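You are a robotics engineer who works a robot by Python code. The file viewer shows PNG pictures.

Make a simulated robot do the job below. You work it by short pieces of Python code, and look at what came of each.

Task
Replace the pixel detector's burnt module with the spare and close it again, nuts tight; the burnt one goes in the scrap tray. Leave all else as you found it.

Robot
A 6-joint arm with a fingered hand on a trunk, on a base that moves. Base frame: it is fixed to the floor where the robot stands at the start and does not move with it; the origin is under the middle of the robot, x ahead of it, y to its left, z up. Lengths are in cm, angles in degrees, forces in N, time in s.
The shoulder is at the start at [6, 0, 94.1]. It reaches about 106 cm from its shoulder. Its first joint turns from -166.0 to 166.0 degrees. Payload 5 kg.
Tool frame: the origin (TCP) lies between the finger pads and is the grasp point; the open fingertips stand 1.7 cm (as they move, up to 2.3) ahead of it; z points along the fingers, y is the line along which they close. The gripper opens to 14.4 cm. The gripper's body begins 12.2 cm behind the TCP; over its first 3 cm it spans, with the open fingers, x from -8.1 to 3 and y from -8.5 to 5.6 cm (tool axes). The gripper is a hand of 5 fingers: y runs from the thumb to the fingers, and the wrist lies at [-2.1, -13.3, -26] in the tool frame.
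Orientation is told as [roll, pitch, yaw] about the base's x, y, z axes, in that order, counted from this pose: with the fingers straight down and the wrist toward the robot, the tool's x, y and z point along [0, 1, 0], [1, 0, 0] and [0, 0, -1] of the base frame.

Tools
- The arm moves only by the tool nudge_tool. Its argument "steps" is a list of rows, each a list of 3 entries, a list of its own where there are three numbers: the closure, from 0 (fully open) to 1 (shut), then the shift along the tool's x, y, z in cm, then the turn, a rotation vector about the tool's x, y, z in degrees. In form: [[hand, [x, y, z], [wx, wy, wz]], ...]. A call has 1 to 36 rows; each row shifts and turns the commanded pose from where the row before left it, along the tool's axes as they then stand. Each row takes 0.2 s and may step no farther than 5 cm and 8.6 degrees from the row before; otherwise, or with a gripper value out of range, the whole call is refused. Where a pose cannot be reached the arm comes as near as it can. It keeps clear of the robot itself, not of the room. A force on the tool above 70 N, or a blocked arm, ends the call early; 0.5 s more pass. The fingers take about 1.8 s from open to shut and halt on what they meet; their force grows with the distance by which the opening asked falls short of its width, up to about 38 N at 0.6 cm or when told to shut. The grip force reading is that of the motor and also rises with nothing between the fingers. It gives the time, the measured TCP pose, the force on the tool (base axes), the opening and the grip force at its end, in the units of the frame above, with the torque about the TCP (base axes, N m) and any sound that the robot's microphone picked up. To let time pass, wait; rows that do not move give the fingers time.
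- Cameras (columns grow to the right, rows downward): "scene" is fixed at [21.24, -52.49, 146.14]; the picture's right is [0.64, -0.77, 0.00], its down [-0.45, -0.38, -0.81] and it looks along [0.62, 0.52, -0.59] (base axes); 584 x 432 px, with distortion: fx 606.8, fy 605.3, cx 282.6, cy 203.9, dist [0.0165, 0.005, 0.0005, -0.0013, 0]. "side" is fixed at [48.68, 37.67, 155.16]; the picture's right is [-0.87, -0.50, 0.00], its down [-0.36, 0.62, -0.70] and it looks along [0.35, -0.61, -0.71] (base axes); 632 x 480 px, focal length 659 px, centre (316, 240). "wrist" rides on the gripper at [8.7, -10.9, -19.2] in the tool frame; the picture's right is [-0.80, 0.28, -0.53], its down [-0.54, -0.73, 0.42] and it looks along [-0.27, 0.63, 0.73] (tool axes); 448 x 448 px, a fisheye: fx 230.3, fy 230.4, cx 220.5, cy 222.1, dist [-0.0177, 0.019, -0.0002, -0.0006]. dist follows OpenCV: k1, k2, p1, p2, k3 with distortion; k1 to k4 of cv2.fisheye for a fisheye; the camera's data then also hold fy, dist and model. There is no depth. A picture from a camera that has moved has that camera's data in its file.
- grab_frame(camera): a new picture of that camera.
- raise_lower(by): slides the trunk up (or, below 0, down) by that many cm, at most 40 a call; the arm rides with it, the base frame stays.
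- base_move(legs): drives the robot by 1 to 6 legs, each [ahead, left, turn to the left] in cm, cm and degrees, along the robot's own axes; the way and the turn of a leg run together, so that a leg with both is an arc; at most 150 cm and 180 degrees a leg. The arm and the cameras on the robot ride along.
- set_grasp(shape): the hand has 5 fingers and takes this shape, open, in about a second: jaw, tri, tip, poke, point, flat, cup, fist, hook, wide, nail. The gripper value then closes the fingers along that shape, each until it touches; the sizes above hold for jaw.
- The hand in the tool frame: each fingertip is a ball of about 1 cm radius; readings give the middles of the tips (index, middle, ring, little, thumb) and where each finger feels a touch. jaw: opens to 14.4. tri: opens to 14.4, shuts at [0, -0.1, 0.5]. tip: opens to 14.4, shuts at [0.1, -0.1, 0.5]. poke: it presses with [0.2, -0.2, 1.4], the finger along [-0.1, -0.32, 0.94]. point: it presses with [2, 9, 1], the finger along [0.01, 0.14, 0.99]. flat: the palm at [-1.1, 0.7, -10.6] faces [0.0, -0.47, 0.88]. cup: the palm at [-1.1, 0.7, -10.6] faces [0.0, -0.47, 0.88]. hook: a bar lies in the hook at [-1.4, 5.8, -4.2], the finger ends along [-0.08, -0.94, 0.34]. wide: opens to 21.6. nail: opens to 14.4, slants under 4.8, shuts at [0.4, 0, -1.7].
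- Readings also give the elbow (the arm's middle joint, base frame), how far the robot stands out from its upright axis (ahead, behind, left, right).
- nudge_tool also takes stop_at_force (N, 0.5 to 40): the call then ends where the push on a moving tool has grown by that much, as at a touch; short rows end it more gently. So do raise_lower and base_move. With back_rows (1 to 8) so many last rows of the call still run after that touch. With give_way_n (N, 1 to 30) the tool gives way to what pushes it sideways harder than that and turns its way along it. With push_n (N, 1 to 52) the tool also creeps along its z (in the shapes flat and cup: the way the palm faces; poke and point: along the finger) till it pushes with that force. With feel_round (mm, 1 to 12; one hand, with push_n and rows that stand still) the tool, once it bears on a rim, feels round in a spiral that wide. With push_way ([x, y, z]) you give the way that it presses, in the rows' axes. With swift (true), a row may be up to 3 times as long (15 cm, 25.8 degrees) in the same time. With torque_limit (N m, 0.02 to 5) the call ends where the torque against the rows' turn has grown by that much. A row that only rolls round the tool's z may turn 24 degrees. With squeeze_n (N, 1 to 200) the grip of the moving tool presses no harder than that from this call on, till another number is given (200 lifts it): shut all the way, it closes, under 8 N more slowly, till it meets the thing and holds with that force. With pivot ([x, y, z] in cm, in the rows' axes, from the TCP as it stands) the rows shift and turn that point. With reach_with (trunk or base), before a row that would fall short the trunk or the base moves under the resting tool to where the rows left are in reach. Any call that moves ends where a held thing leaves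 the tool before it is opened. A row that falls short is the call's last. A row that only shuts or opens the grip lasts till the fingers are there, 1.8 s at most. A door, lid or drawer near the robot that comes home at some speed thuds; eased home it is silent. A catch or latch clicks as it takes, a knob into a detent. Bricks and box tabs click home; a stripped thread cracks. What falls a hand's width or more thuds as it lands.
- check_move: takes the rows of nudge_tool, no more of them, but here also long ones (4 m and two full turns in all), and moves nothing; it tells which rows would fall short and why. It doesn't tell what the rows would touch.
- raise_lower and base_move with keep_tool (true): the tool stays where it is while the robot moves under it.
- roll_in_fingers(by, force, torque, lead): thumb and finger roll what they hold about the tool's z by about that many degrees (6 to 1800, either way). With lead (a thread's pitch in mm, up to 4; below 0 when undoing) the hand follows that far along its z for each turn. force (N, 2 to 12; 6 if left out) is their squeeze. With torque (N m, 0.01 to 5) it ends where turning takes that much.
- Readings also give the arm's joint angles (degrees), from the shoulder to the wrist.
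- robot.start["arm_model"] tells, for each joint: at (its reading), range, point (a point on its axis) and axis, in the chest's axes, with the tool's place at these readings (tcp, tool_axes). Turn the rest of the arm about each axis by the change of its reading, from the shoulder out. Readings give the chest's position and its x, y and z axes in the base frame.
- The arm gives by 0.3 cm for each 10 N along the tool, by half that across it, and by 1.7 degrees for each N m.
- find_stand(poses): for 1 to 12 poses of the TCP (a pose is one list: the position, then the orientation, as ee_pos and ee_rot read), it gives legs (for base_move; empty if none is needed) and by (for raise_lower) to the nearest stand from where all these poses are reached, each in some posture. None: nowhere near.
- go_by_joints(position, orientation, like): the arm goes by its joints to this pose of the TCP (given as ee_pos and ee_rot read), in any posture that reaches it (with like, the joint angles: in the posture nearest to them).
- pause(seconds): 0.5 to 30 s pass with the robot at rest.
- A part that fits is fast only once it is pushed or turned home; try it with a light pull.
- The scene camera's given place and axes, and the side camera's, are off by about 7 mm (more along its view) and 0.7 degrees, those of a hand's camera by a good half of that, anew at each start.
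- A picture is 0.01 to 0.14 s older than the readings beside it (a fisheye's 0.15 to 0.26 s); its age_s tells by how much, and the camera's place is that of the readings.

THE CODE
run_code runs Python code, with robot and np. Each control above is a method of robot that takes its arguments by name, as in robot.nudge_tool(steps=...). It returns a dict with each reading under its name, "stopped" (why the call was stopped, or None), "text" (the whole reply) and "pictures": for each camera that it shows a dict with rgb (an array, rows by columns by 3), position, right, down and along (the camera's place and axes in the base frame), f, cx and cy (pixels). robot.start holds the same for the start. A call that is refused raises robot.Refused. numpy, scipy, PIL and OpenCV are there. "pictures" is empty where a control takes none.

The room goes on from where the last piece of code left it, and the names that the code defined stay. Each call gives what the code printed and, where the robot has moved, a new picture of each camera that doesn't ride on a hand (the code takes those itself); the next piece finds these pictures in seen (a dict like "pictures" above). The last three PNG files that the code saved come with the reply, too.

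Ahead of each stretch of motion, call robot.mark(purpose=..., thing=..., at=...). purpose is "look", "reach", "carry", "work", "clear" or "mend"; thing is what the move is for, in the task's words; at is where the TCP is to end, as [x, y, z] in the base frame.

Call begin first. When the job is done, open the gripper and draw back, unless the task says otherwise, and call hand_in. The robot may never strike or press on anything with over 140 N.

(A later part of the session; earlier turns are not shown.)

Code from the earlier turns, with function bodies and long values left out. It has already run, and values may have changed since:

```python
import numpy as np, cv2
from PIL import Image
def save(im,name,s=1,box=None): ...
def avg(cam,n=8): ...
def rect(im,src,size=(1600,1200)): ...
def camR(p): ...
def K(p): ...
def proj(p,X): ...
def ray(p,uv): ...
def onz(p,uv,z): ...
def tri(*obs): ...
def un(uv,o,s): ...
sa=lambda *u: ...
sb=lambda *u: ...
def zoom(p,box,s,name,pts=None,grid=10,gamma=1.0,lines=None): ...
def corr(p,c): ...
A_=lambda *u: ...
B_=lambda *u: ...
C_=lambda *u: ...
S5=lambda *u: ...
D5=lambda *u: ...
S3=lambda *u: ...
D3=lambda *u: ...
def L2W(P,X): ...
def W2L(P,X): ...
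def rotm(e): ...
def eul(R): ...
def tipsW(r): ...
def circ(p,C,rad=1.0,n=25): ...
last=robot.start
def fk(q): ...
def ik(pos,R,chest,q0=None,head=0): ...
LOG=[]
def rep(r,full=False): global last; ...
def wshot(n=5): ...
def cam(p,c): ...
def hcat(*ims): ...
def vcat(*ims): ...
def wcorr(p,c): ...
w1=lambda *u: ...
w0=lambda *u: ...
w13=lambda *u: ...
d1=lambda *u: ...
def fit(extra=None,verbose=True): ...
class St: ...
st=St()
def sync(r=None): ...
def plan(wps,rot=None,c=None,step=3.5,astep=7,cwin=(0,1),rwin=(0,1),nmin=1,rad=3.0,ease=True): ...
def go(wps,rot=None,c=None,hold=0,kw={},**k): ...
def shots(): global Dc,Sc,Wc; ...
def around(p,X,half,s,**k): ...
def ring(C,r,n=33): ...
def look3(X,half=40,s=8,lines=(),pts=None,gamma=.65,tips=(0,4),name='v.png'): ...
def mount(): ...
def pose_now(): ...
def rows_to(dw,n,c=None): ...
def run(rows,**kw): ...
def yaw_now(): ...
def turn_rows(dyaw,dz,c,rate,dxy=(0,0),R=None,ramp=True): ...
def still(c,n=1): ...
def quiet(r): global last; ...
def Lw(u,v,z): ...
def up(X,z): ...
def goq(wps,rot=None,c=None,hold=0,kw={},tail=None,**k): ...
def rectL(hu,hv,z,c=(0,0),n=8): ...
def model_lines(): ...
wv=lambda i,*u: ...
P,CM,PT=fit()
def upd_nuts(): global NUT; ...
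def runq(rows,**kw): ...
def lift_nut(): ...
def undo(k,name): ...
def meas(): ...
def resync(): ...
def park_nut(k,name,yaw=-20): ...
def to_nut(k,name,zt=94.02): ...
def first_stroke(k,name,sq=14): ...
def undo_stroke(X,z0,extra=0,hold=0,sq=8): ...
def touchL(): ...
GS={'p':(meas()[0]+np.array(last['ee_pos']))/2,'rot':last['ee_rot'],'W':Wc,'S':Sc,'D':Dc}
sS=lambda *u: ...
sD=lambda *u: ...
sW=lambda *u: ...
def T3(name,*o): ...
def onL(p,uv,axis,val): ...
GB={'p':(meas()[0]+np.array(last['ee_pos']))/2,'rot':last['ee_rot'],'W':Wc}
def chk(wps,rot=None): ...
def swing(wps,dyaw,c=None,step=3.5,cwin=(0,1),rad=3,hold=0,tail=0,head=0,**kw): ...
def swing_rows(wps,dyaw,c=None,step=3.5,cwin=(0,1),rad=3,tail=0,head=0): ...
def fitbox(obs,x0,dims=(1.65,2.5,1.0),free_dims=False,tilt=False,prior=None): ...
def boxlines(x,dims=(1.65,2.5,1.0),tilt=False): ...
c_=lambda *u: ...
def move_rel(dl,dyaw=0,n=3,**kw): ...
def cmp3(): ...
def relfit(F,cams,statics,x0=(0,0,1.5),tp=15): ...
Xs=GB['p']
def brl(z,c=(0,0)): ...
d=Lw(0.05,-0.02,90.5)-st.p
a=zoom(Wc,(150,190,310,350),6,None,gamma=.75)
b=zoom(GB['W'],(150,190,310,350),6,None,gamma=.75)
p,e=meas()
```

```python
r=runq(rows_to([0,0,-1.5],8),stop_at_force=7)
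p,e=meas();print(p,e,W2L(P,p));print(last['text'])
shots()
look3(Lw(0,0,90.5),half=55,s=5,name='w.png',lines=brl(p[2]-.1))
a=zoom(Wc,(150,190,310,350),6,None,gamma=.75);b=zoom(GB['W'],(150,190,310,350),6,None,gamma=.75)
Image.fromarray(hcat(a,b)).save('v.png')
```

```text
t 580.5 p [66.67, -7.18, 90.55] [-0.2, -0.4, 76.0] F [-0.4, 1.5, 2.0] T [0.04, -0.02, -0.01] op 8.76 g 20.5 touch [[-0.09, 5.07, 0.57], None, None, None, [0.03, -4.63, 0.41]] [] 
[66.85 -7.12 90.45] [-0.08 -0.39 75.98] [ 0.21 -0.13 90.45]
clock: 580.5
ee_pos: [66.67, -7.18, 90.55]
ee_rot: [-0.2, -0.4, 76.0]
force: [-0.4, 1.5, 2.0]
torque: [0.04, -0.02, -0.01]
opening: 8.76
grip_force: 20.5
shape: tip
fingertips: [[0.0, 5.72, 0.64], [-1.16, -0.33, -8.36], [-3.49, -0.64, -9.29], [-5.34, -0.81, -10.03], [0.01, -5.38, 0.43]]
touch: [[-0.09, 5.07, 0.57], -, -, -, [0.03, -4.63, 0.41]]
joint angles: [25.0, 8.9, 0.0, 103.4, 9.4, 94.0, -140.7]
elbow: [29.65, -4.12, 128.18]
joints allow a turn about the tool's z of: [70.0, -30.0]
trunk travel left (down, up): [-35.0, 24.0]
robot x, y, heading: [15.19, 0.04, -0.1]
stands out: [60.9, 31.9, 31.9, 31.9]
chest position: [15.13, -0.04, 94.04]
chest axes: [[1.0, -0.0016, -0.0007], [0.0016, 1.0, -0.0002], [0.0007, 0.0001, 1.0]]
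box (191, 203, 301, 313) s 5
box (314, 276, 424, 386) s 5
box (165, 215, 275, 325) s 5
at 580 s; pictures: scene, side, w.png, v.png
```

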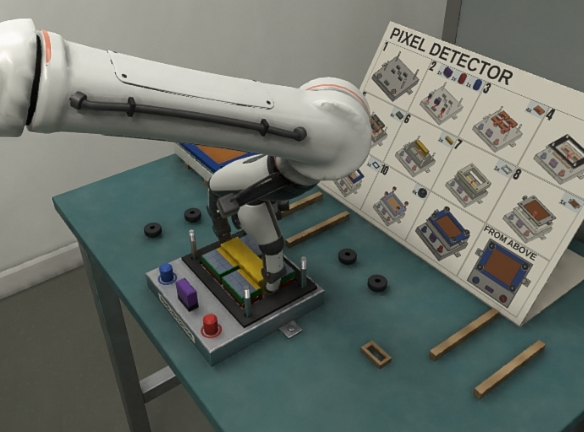

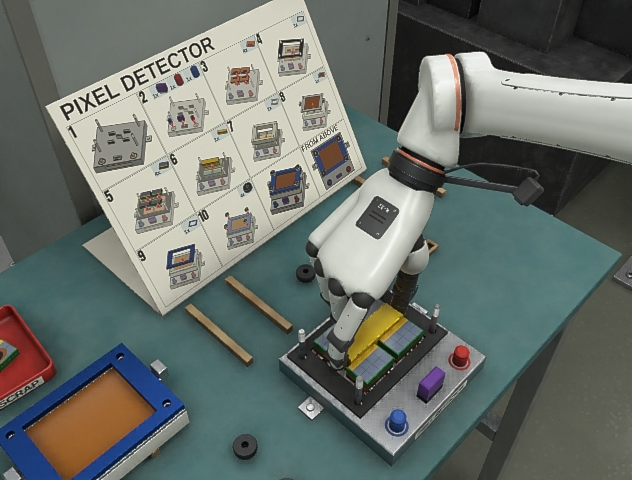

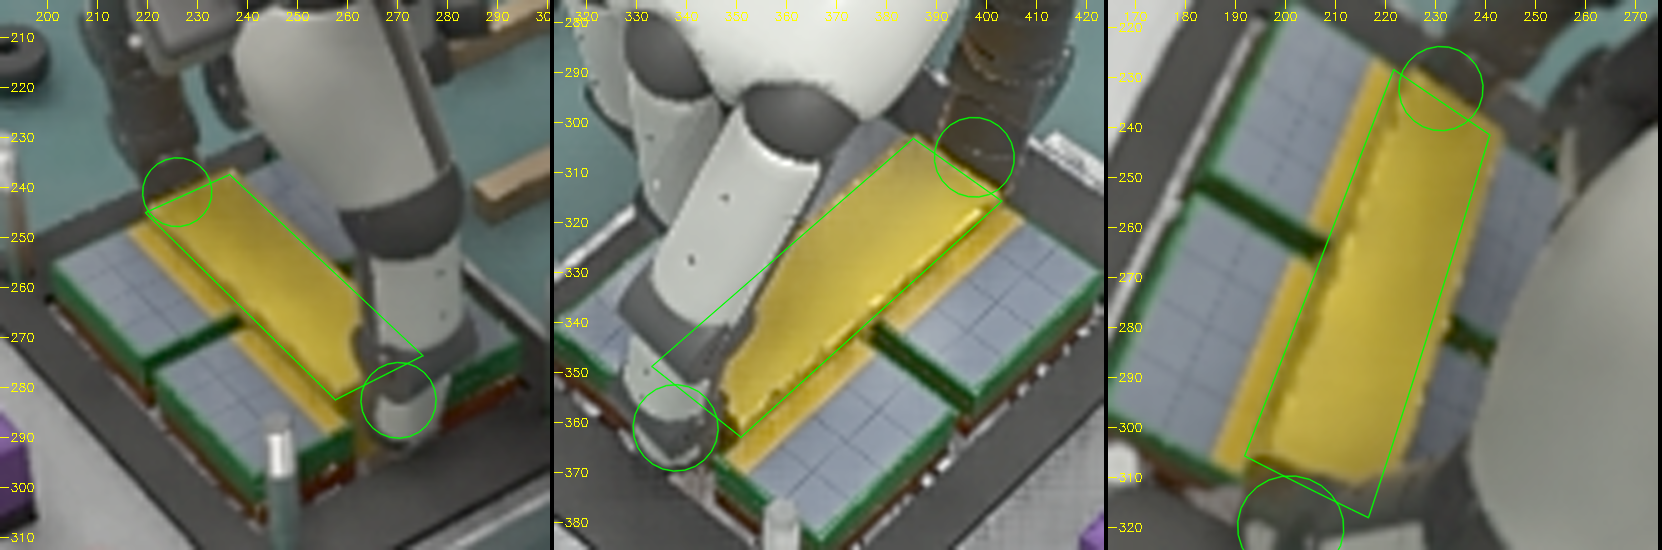

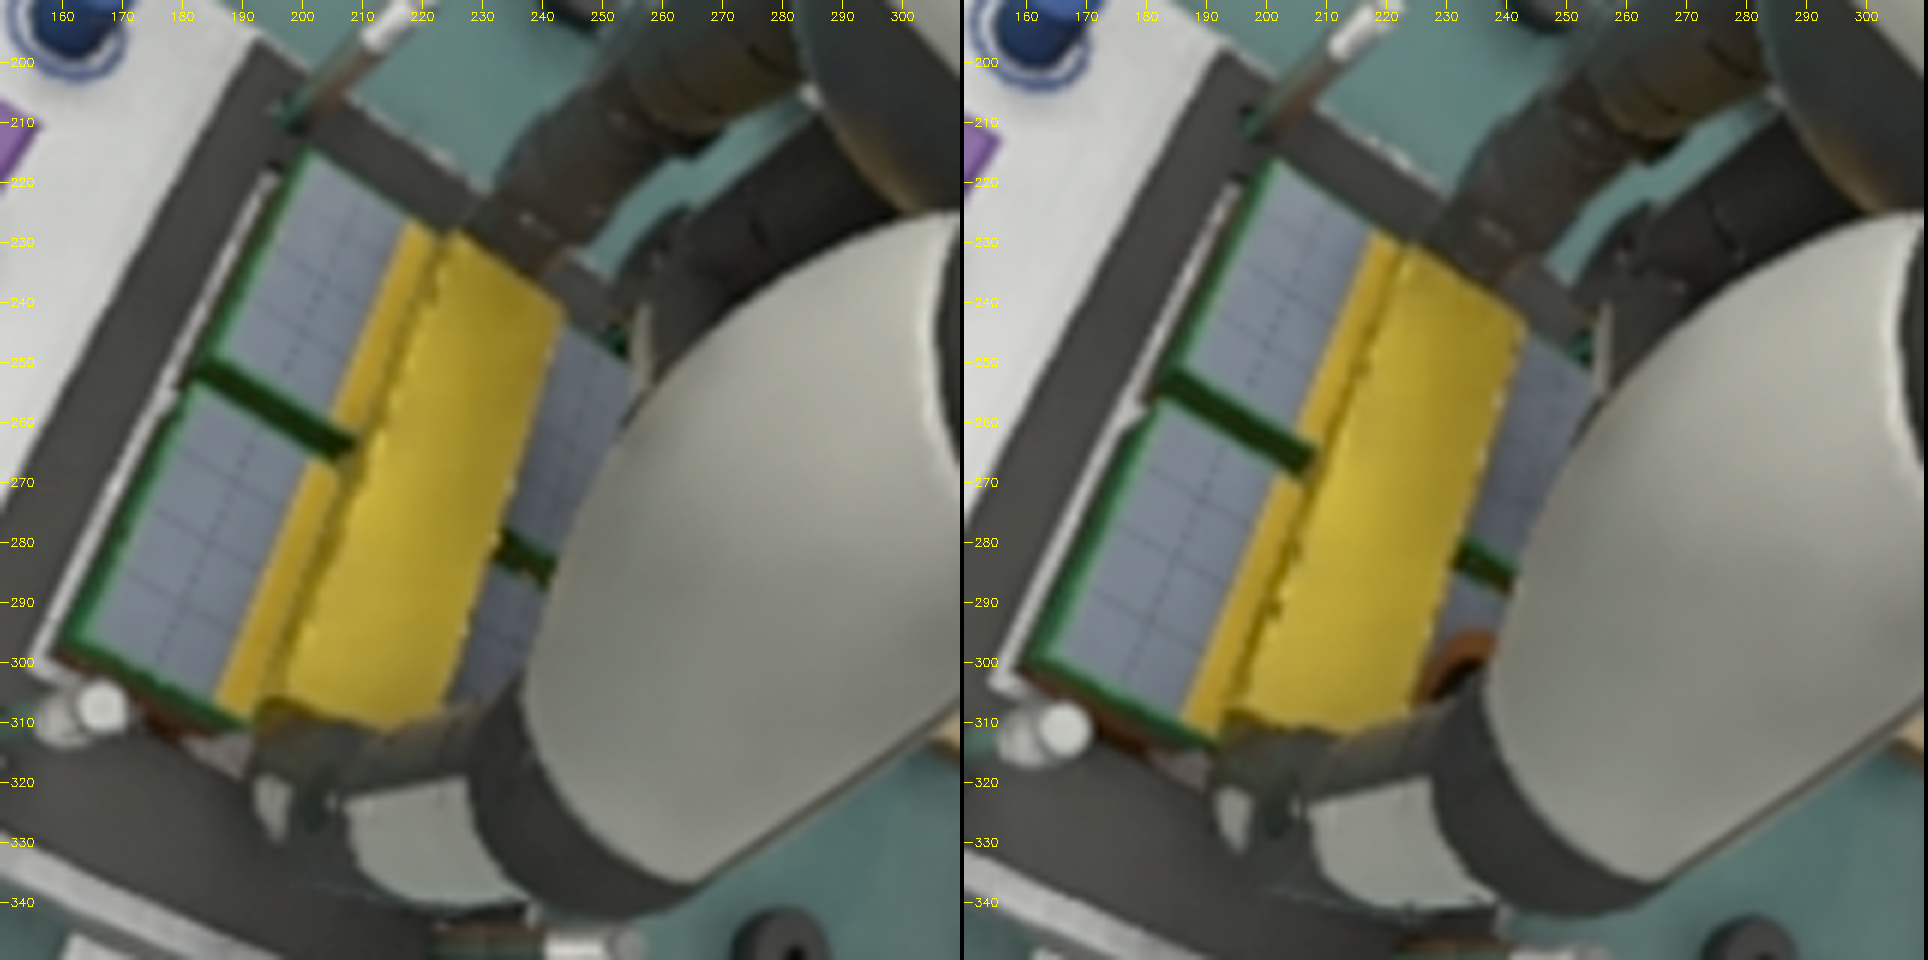

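```python
for l in LOG[85:90]: print(l['clock'],l['ee_pos'],l['force'],l['stopped'],[x for x in l['text'].split('\n') if 'sound' in x or 'heard' in x])
robot.mark(purpose='work',thing='the yellow bridge',at=[float(v) for v in up(st.p,90.3)])
r=runq(rows_to([0,0,-.6],6)+still(1,2),stop_at_force=16)
p,e=meas();print(p,e,W2L(P,p));print(last['text'])
shots()
look3(Lw(0,0,90.5),half=55,s=5,name='w.png',lines=brl(90.4))
```

```text
483.6 [66.79, -6.77, 90.44] [-0.4, -0.1, 0.6] None []
485.8 [66.79, -6.77, 90.47] [0.6, -0.3, 0.3] None []
488.7 [66.94, -6.85, 95.05] [0.9, -0.2, -0.8] None ['heard: pop']
491.1 [75.15, -15.18, 88.92] [-0.2, -0.4, -1.0] None []
494.0 [75.01, -15.11, 87.65] [0.2, -0.8, 0.2] stopped in row 12: the force on the tool changed by as much as was asked; the commanded pose now lies on the row's line, as far along as the tool got []
t 582.2 p [66.67, -7.03, 90.31] [-0.5, -0.3, 75.8] F [-0.79, 2.06, 10.32] T [-0.04, 0.06, 0.01] op 8.76 g 19.6 touch [[0.01, 5.03, 0.49], None, None, None, [0.0, -4.57, 0.38]] ['heard: snap'] 
[66.79 -7.1  90.31] [-0.32 -0.28 76.03] [ 0.14 -0.13 90.31]
clock: 582.2
ee_pos: [66.67, -7.03, 90.31]
ee_rot: [-0.5, -0.3, 75.8]
force: [-1.2, 1.8, 10.3]
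mean force: [-0.79, 2.06, 10.32]
torque: [-0.04, 0.06, 0.01]
opening: 8.76
grip_force: 19.6
shape: tip
fingertips: [[-0.02, 5.67, 0.47], [-1.16, -0.33, -8.36], [-3.49, -0.64, -9.29], [-5.34, -0.81, -10.03], [0.01, -5.38, 0.43]]
touch: [[0.01, 5.03, 0.49], -, -, -, [0.0, -4.57, 0.38]]
joint angles: [24.9, 8.8, 0.0, 103.8, 9.6, 93.4, -140.6]
elbow: [29.67, -4.04, 128.2]
joints allow a turn about the tool's z of: [70.0, -30.0]
trunk travel left (down, up): [-35.0, 24.0]
robot x, y, heading: [15.19, 0.04, -0.1]
stands out: [60.8, 31.9, 31.9, 31.9]
chest position: [15.24, -0.05, 94.11]
chest axes: [[1.0, -0.0015, -0.0003], [0.0015, 1.0, -0.0002], [0.0003, 0.0002, 1.0]]
heard: snap
box (191, 203, 301, 313) s 5
box (314, 276, 424, 386) s 5
box (166, 215, 276, 325) s 5
at 582 s; pictures: scene, side, w.png
```

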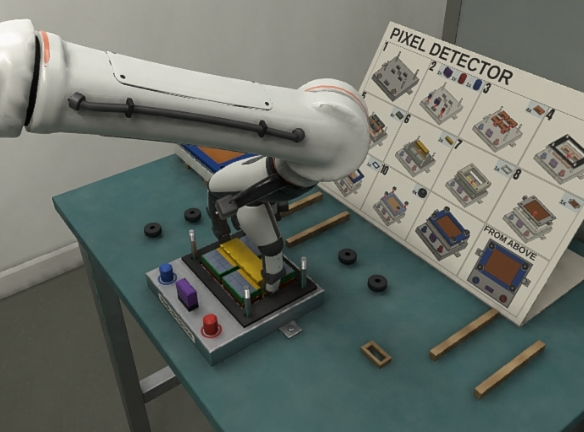

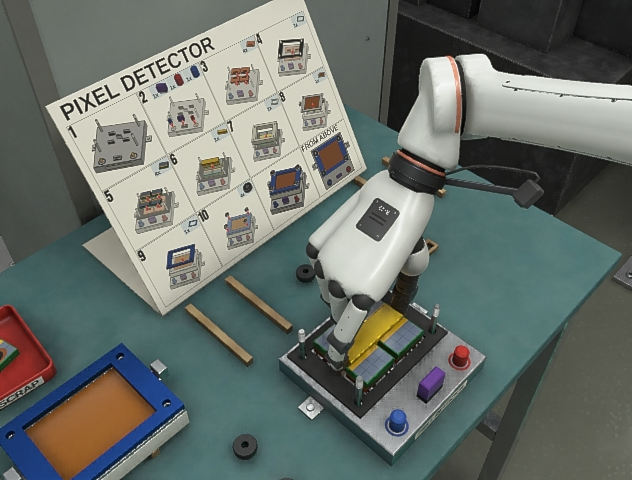

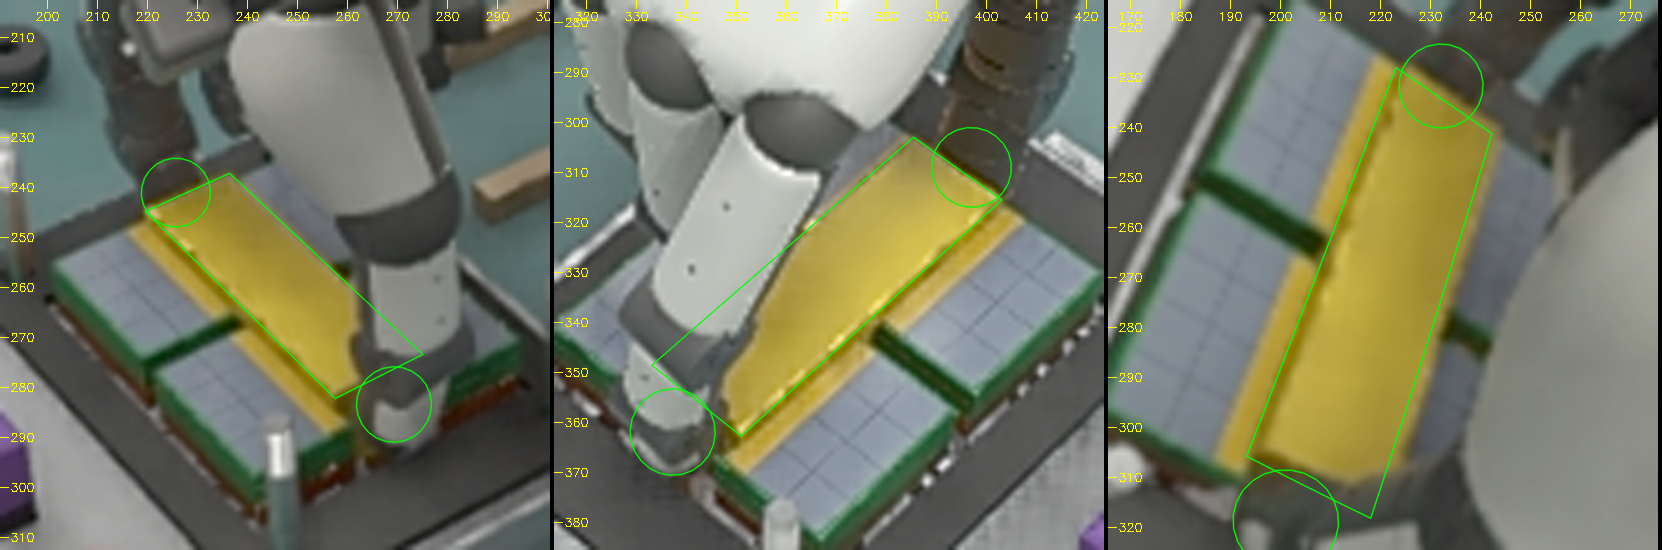

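```python
r=runq(rows_to([0,0,.4],2)+rows_to([0,0,.17],2)+still(1,3))
print(meas())
```

```text
t 583.7 p [66.7, -7.12, 90.4] [-0.3, -0.2, 76.0] F [-0.12, 2.31, -1.02] T [-0.12, -0.01, 0.01] op 8.77 g 19.6 touch [[-0.01, 5.06, 0.57], None, None, None, [0.0, -4.6, 0.43]] [] 
(array([66.76, -7.23, 90.3 ]), array([-0.15, -0.1 , 75.99]))
at 584 s; pictures: scene, side
```

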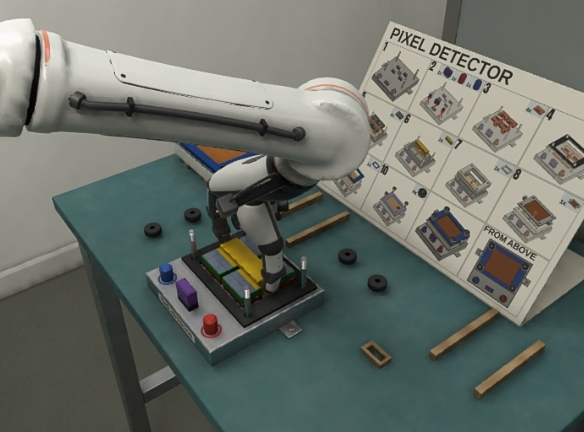

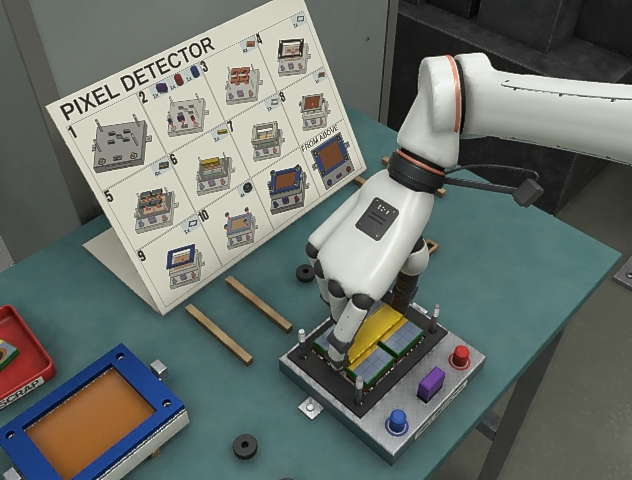

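```python
r=runq(rows_to([0,0,.08],1)+still(1,3))
if 'heard' not in r['text'] and r['mean force'][2]<-1.5:
    robot.mark(purpose='clear',thing='the yellow bridge',at=[float(v) for v in up(st.p,98)])
    runq(rows_to([0,0,-.08],1)+still(.215,1))
    runq(rows_to([0,0,.6],1)+rows_to([0,0,1.6],1)+rows_to([0,0,4.8],2)+rows_to([0,0,1.2],1))
    print(meas())
    shots()
    a=zoom(Sc,(180,200,340,330),6,None,gamma=.75,lines=brl(90.4))
    b=zoom(Dc,(290,255,450,410),6,None,gamma=.75,lines=brl(90.4))
    Image.fromarray(hcat(a,b)).save('v.png')
```

```text
t 584.6 p [66.7, -7.12, 90.41] [-0.3, -0.2, 76.0] F [0.0, 2.51, -3.14] T [-0.1, 0.04, 0.01] op 8.77 g 20.0 touch [[-0.06, 5.03, 0.59], None, None, None, [-0.05, -4.66, 0.45]] [] 
t 586.3 p [66.71, -7.1, 90.37] [-0.3, -0.5, 75.9] F [0.3, 0.4, 0.5] T [0.03, -0.01, -0.01] op 11.18 g 0.1 touch None [] 
t 587.8 p [66.82, -7.11, 98.54] [-0.5, -0.4, 75.9] F [0.2, 0.0, -0.5] T [-0.01, -0.03, 0.01] op 11.18 g 0.1 touch None [] 
(array([66.76, -7.12, 98.5 ]), array([-0.26, -0.34, 76.03]))
at 588 s; pictures: scene, side, v.png
```

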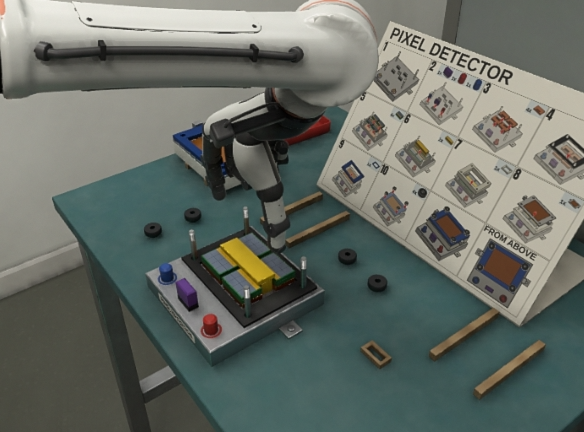

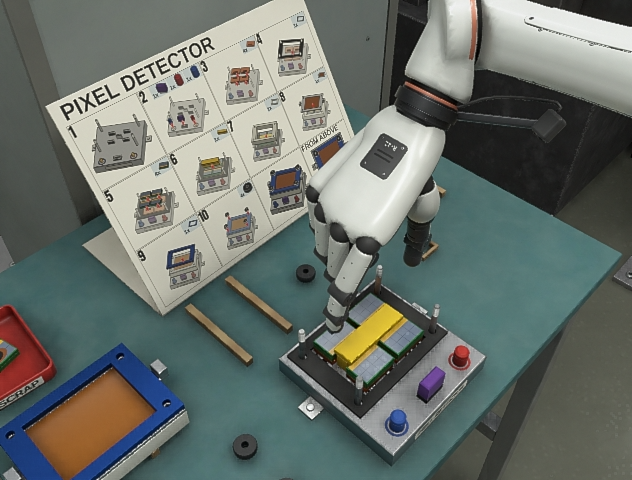

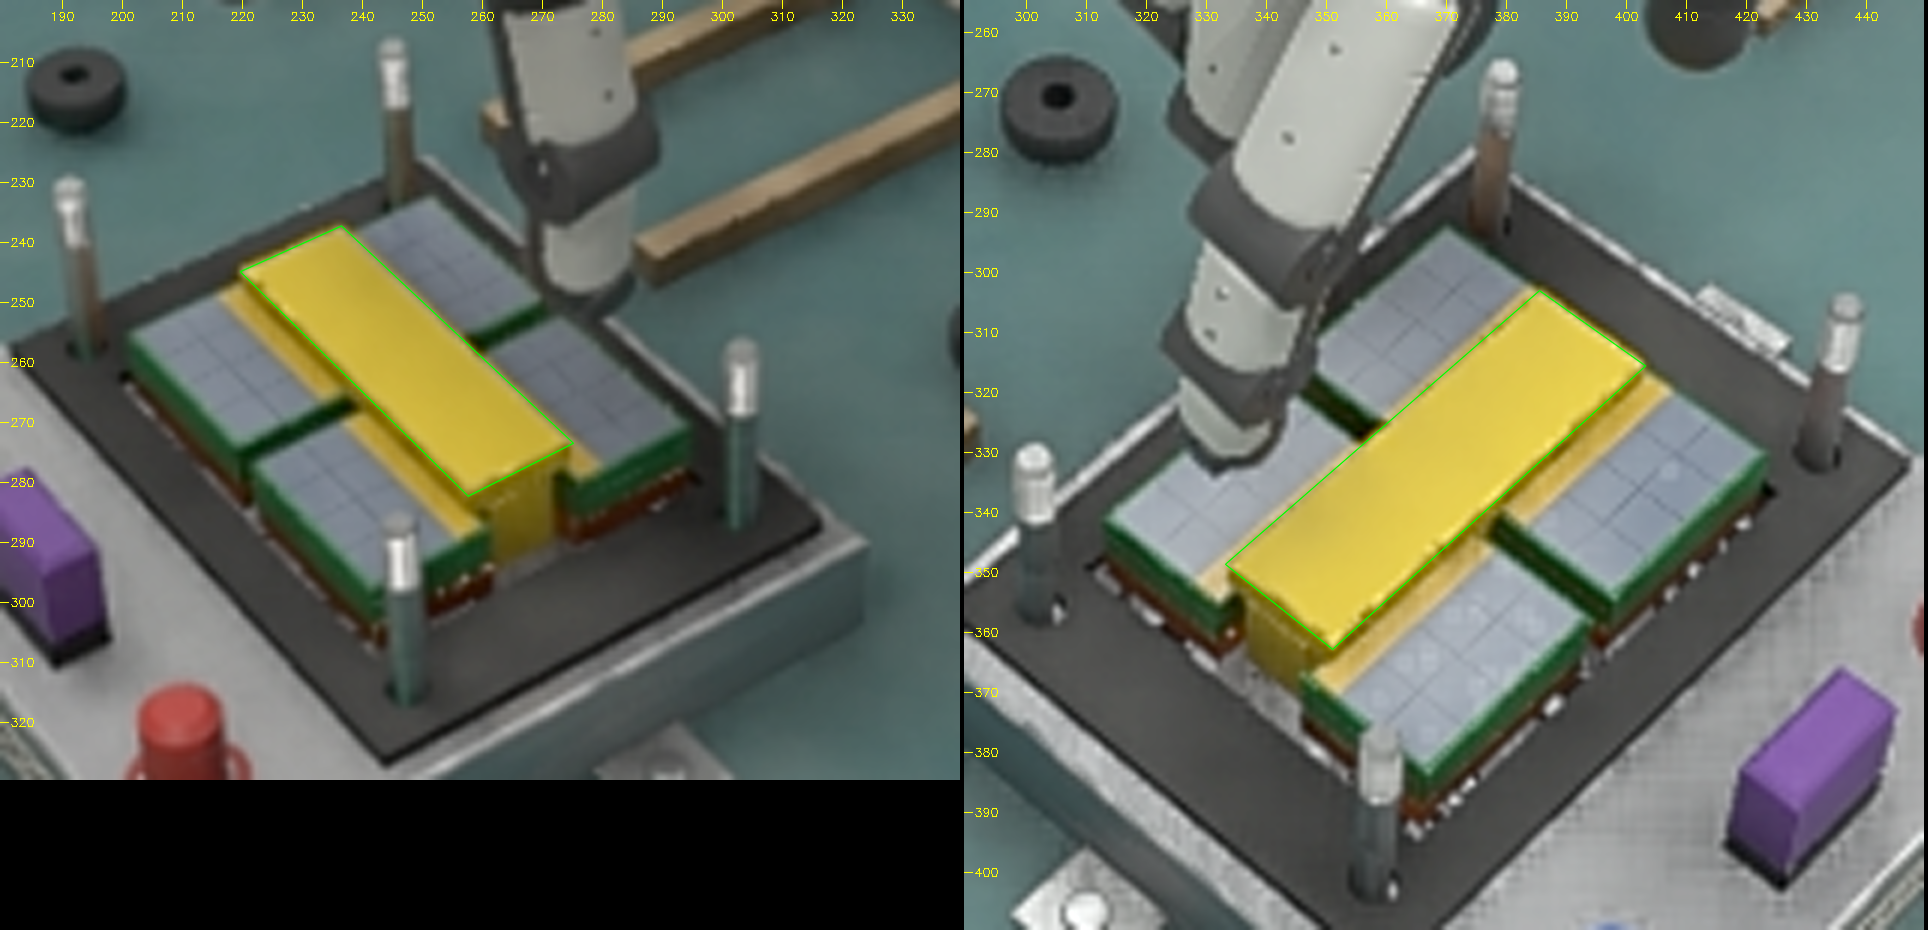

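```python
for i,l in enumerate(LOG):
    if l.get('shape') in('tri',): print(i,l['clock'],l['ee_pos'],l['ee_rot'],'op',l['opening'],'g',l['grip_force'],'F',l.get('mean force',l['force']),l['torque'],l.get('touch'),(l['stopped'] or '')[:30])
print([l['fingertips'] for l in LOG if l.get('shape')=='tri'][-3])
a=zoom(GS['Srail'],(160,100,300,210),6,None,gamma=.75)
b=zoom(Dc,(0,330,200,480),5,None,gamma=.75)
Image.fromarray(hcat(a,b)).save('v.png')
a=zoom(GS['Wrail'],(90,130,350,390),3,None,gamma=.75);b=zoom(GS['W2'],(90,130,350,390),3,None,gamma=.75)
Image.fromarray(hcat(a,b)).save('w.png')
```

```text
67 446.3 [67.27, -6.51, 95.38] [-0.3, -0.1, -14.3] op 14.31 g 0.1 F [-1.0, 0.2, 0.2] [-0.01, -0.01, 0.02] None 
68 447.6 [66.88, -6.66, 94.03] [-0.1, -0.2, -14.3] op 12.97 g 0.1 F [0.8, -0.2, 0.5] [0.03, 0.0, 0.01] None 
69 448.1 [66.88, -6.66, 94.03] [-0.1, -0.2, -14.3] op 13.05 g 0.1 F [0.35, -0.08, -0.29] [0.0, 0.01, 0.03] None 
70 450.2 [66.99, -7.03, 90.5] [0.0, 0.1, -14.3] op 13.06 g 0.0 F [-0.1, 0.5, 1.0] [0.0, 0.0, 0.06] [None, None, None, None, [0.1, -6.2, -1.62]] 
71 452.5 [67.08, -7.14, 90.63] [-0.1, -0.1, -14.4] op 11.71 g 18.5 F [0.68, 0.1, 0.46] [-0.01, 0.01, 0.08] [[1.26, 5.46, 0.42], [-1.12, 5.42, 0.54], None, None, [0.03, -6.48, -0.52]] 
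72 456.0 [66.96, -7.06, 91.03] [-0.1, -0.1, -14.3] op 11.65 g 18.0 F [1.16, 0.19, 0.16] [0.0, -0.03, -0.04] [[1.22, 5.74, 0.31], [-1.21, 5.62, 0.59], None, None, [-0.01, -6.43, 0.12]] 
73 457.8 [66.94, -6.99, 92.2] [-0.2, -0.1, -14.3] op 11.71 g 17.8 F [2.98, -1.25, -7.31] [-0.01, -0.03, -0.05] [[1.21, 5.68, 0.38], [-1.23, 5.73, 0.42], None, None, [0.06, -6.29, 0.16]] 
74 461.2 [66.86, -6.9, 98.33] [-0.3, -0.1, -14.2] op 11.74 g 18.1 F [0.03, 0.11, -6.37] [0.01, -0.05, 0.04] [[1.27, 5.59, 0.4], [-1.3, 5.59, 0.47], None, None, [0.01, -6.32, 0.13]] 
75 467.0 [88.5, 18.32, 90.03] [-0.3, -0.1, -14.2] op 11.72 g 18.2 F [-0.6, 0.7, -5.9] [-0.01, -0.03, 0.01] [[1.33, 5.6, 0.35], [-1.37, 5.61, 0.46], None, None, [0.0, -6.4, 0.2]] 
76 469.9 [88.45, 18.55, 88.98] [-0.1, -0.1, -14.3] op 11.62 g 18.0 F [-0.1, -0.6, -4.7] [0.02, -0.08, 0.01] [[1.32, 5.64, 0.41], [-1.28, 5.55, 0.49], None, None, [0.07, -6.47, 0.24]] stopped in row 12: the force o
77 470.4 [88.32, 18.4, 88.96] [-0.1, -0.1, -14.3] op 11.62 g 18.1 F [0.24, 0.28, -4.76] [0.02, -0.06, 0.0] [[1.3, 5.6, 0.38], [-1.24, 5.61, 0.45], None, None, [0.02, -6.46, 0.22]] 
78 471.0 [88.28, 18.38, 88.95] [-0.1, -0.1, -14.3] op 11.62 g 18.0 F [0.42, 0.16, -4.08] [-0.01, -0.06, 0.01] [[1.29, 5.63, 0.42], [-1.36, 5.58, 0.51], None, None, [0.0, -6.4, 0.25]] 
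79 472.5 [88.41, 18.37, 88.79] [-0.2, 0.0, -14.2] op 13.45 g 0.1 F [0.12, -0.05, -0.45] [0.0, 0.01, 0.02] None 
80 473.8 [88.53, 18.37, 96.28] [-0.2, 0.0, -14.2] op 13.45 g 0.1 F [-1.7, -0.3, -0.2] [-0.02, 0.03, 0.01] None 
81 477.9 [66.7, -6.99, 101.21] [-0.1, 0.0, 75.6] op 12.45 g 0.0 F [-0.2, 0.1, 1.2] [0.03, 0.01, -0.01] None 
[[1.3, 7.74, 0.63], [-1.37, 7.72, 0.59], [-3.5, -1.02, -8.03], [-5.14, -1.21, -9.13], [-0.04, -7.85, 0.42]]
at 588 s; pictures: v.png, w.png
```

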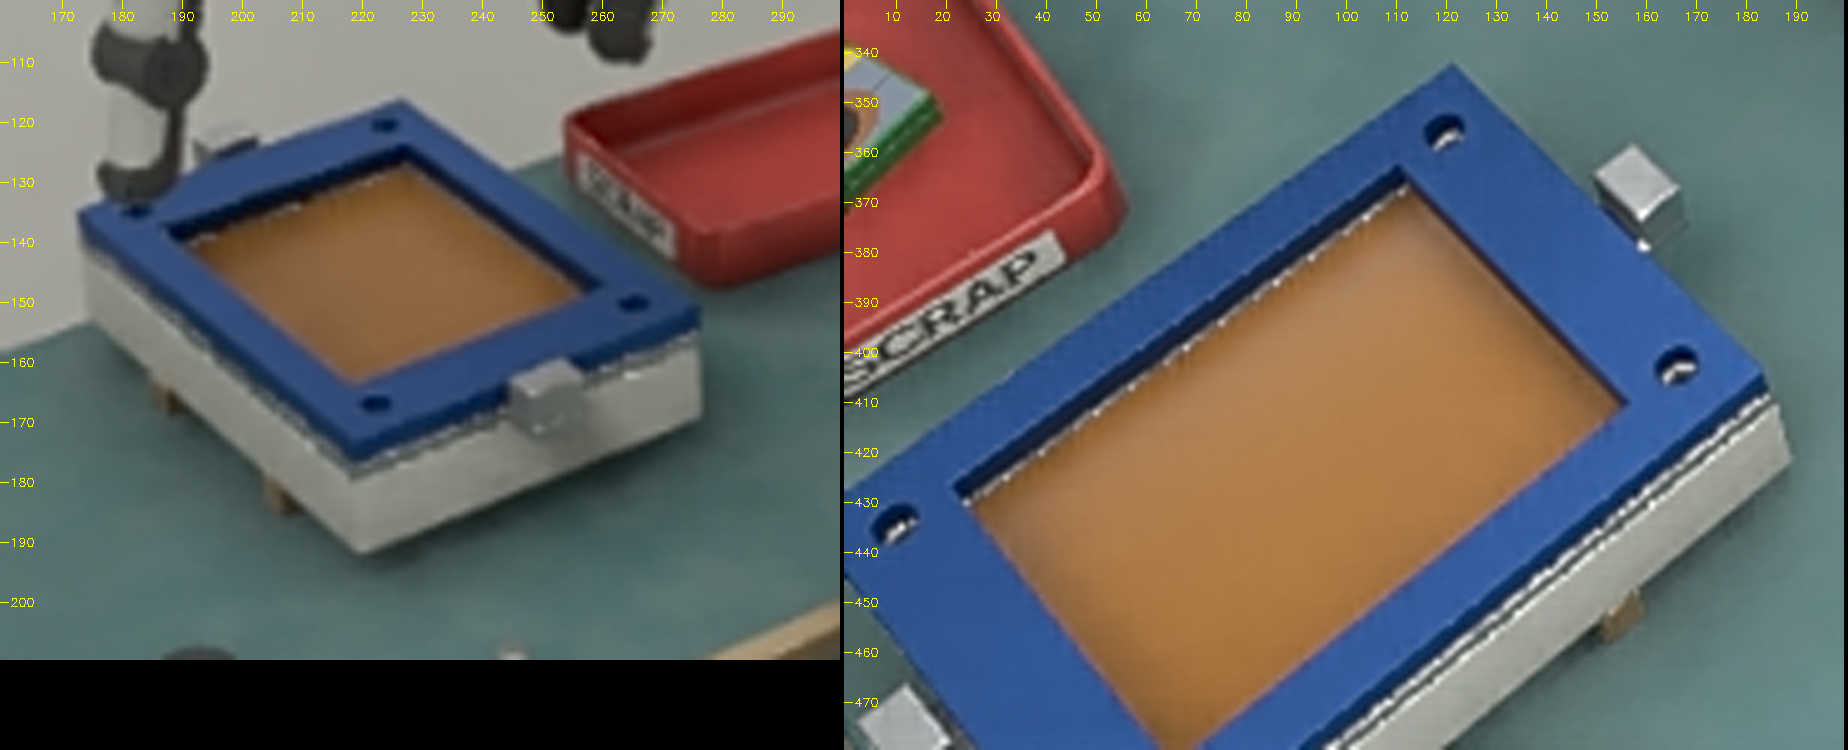

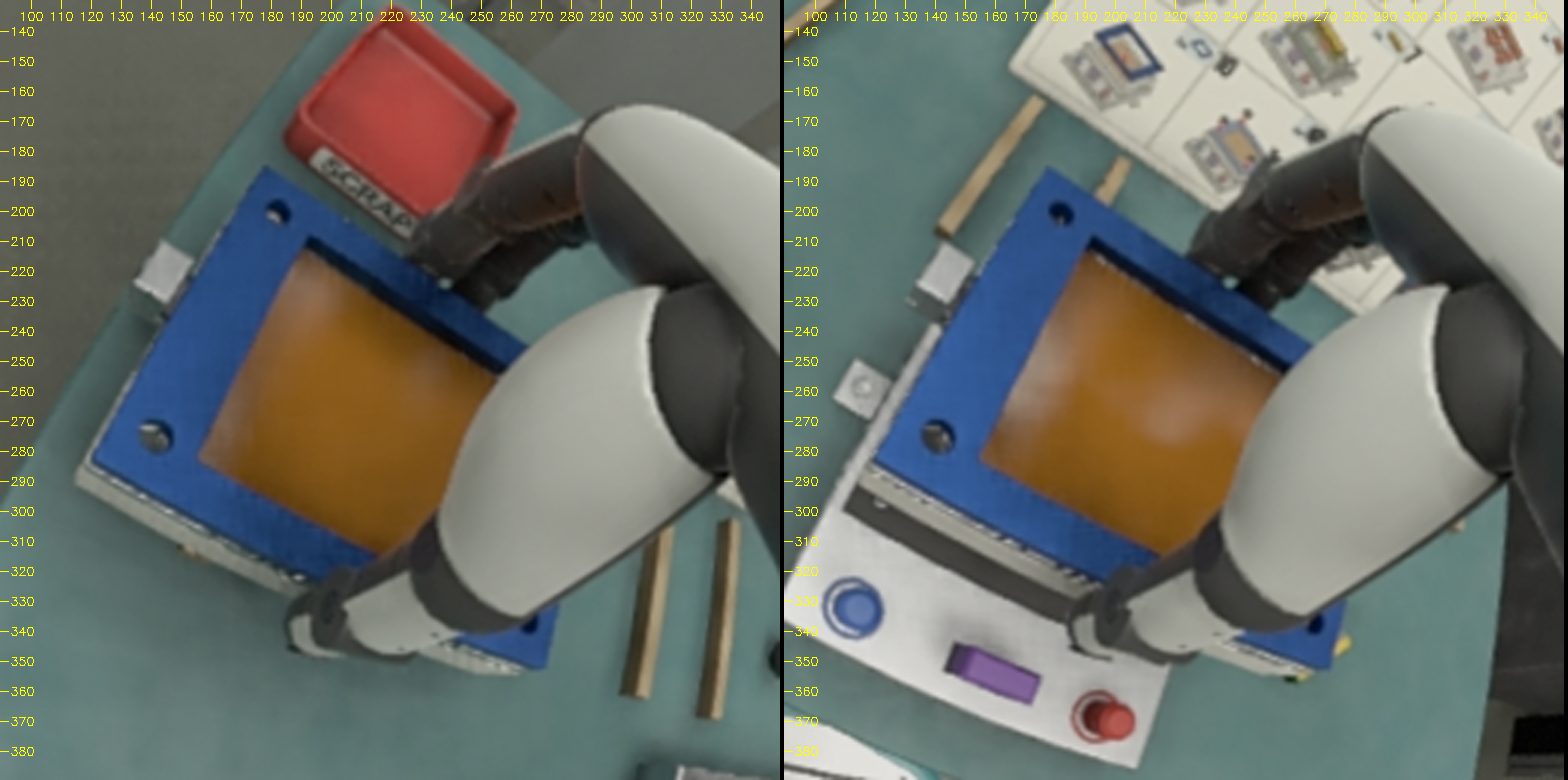

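```python
Xr=np.array([88.35,18.4,88.9])
robot.mark(purpose='reach',thing='the cover stack (spacer, window, frame) on the rails',at=[float(v) for v in Xr])
r=robot.set_grasp(shape='tri');quiet(r);st.c=0.0
resync()
goq([up(Xr,98.5),up(Xr,92.6)],rot=[0,0,-14.3],c=.095,cwin=(0,.4),rwin=(0,.8),step=3.5,astep=8,rad=4,hold=1)
p,e=meas();print(p,e,last['fingertips'])
shots()
Image.fromarray(hcat(zoom(Wc,(90,130,350,390),3,None,gamma=.75),zoom(GS['Wabove'],(90,130,350,390),3,None,gamma=.75))).save('w.png')
look3(up(Xr,89.5),half=80,s=4,name='v.png',tips=(0,1,4))
```

```text
t 595.2 p [88.56, 18.25, 92.63] [-0.2, -0.2, -14.7] F [0.5, -0.3, 1.1] T [0.03, 0.01, 0.02] op 12.95 g 0.0 touch None [] 
[88.4  18.17 92.68] [ -0.06  -0.16 -14.7 ] [[1.14, 7.49, 0.56], [-1.14, 7.49, 0.46], [-3.52, -0.98, -7.9], [-5.21, -1.21, -8.78], [-0.01, -7.65, 0.39]]
box (144, 64, 304, 224) s 4
box (9, 320, 169, 480) s 4
box (124, 199, 284, 359) s 4
at 595 s; pictures: scene, side, w.png, v.png
```

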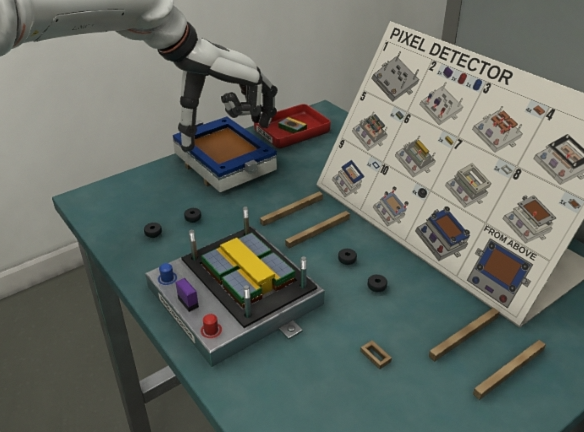

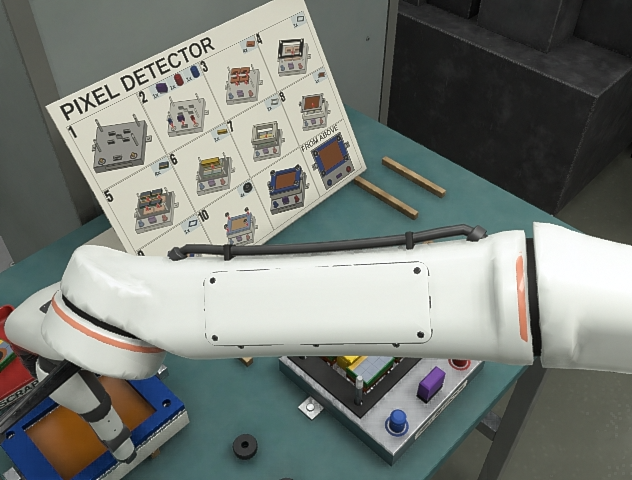

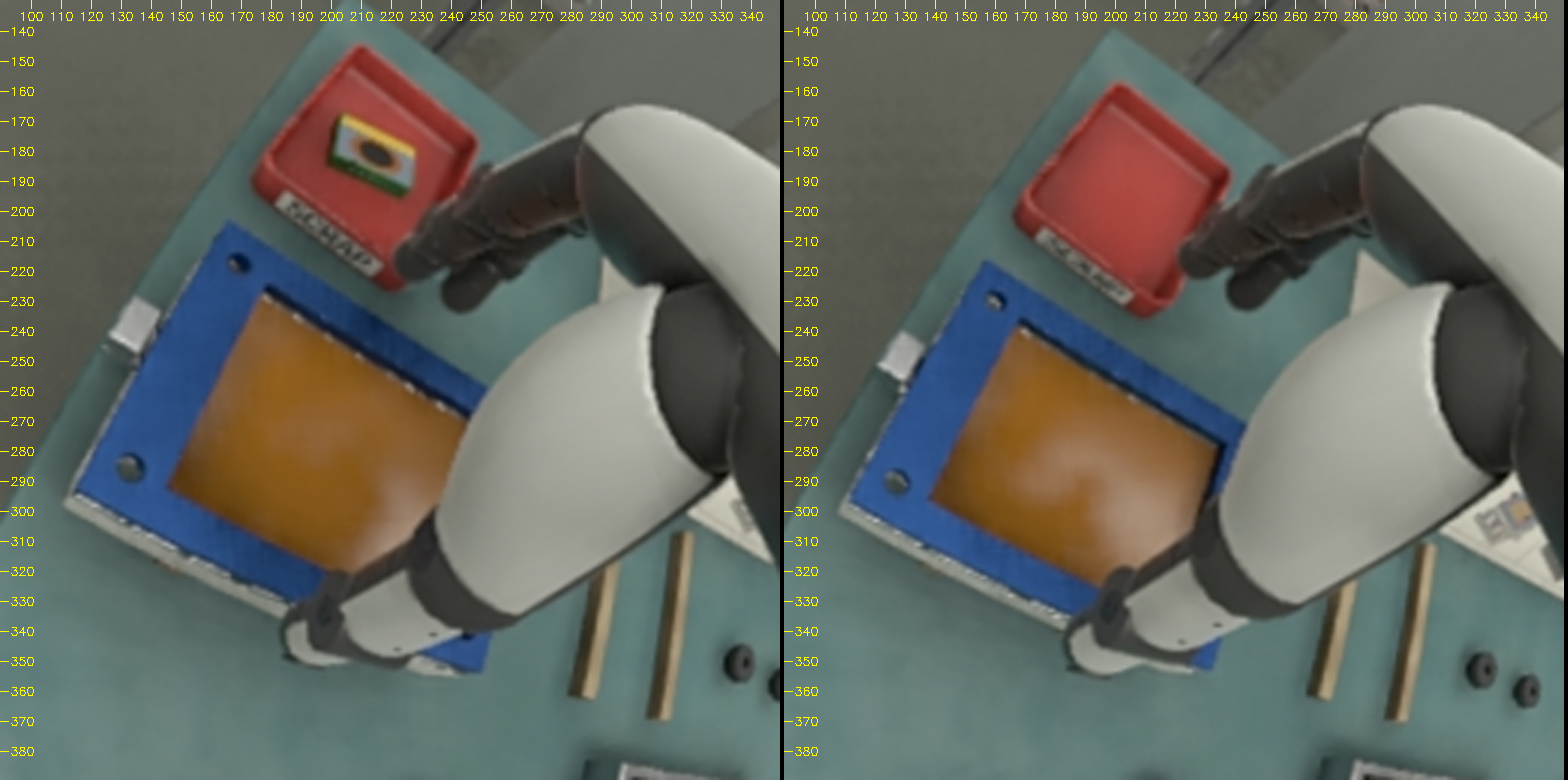

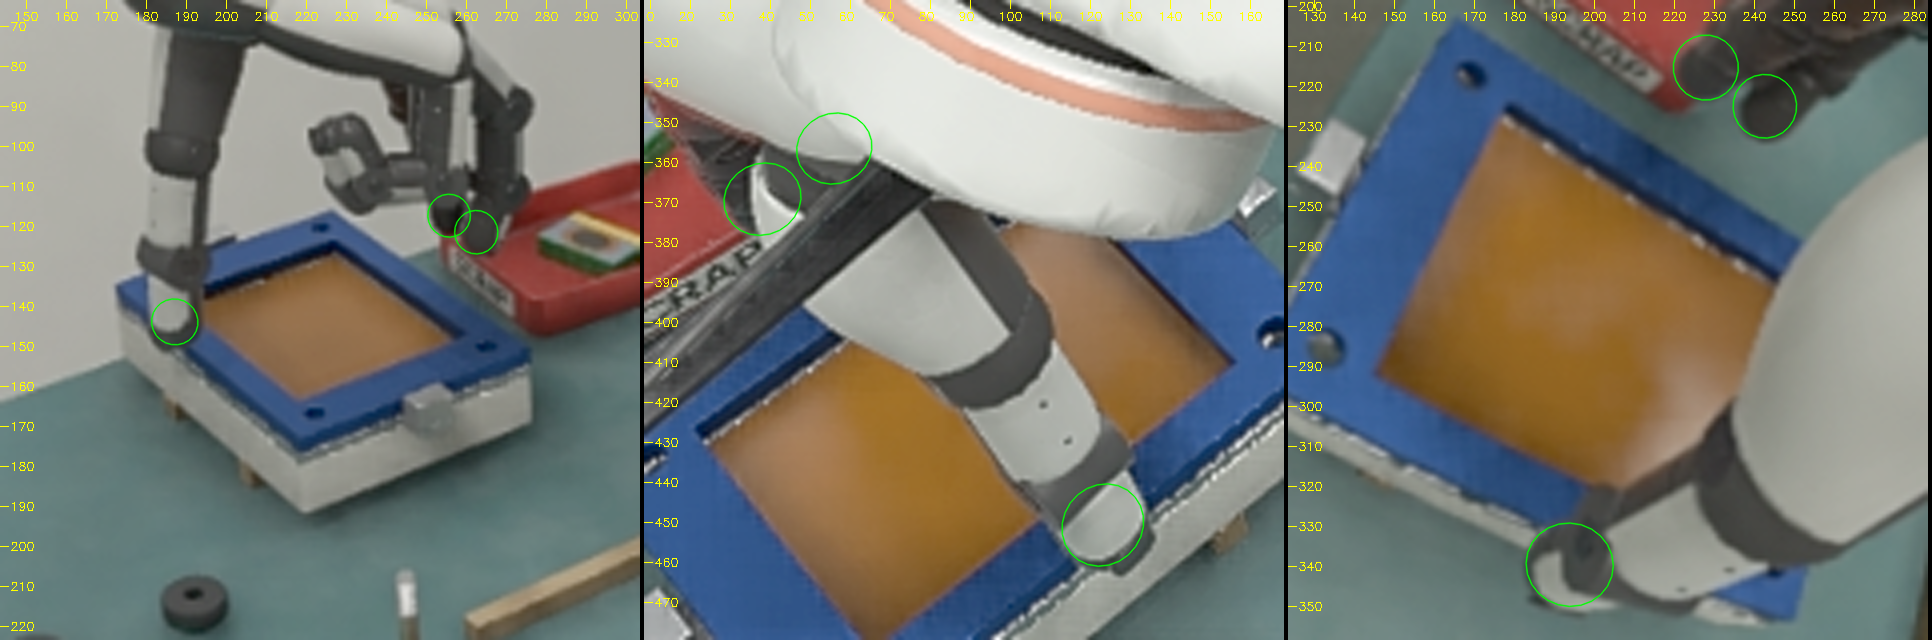

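```python
resync()
goq([[88.27,18.42,91.2],[88.27,18.42,88.92]],rot=[0,0,-14.3],rwin=(0,.5),step=.8,rad=.8,kw=dict(stop_at_force=4))
p,e=meas();print(p,e,last['fingertips'])
shots()
Image.fromarray(hcat(zoom(Wc,(90,150,310,370),4,None,gamma=.75),zoom(GS['Wrail'],(90,150,310,370),4,None,gamma=.75))).save('w.png')
look3(up(Xr,89.5),half=80,s=4,name='v.png',tips=(0,1,4))
```

```text
t 597.2 p [88.35, 18.44, 88.93] [-0.3, 0.0, -14.1] F [0.4, 0.1, -0.6] T [-0.03, 0.01, -0.01] op 12.95 g 0.0 touch None [] 
[88.35 18.41 88.96] [ -0.09  -0.02 -14.18] [[1.14, 7.49, 0.56], [-1.14, 7.49, 0.46], [-3.52, -0.98, -7.9], [-5.21, -1.21, -8.78], [-0.01, -7.65, 0.39]]
box (144, 64, 304, 224) s 4
box (9, 320, 169, 480) s 4
box (144, 191, 304, 351) s 4
at 597 s; pictures: scene, side, w.png, v.png
```

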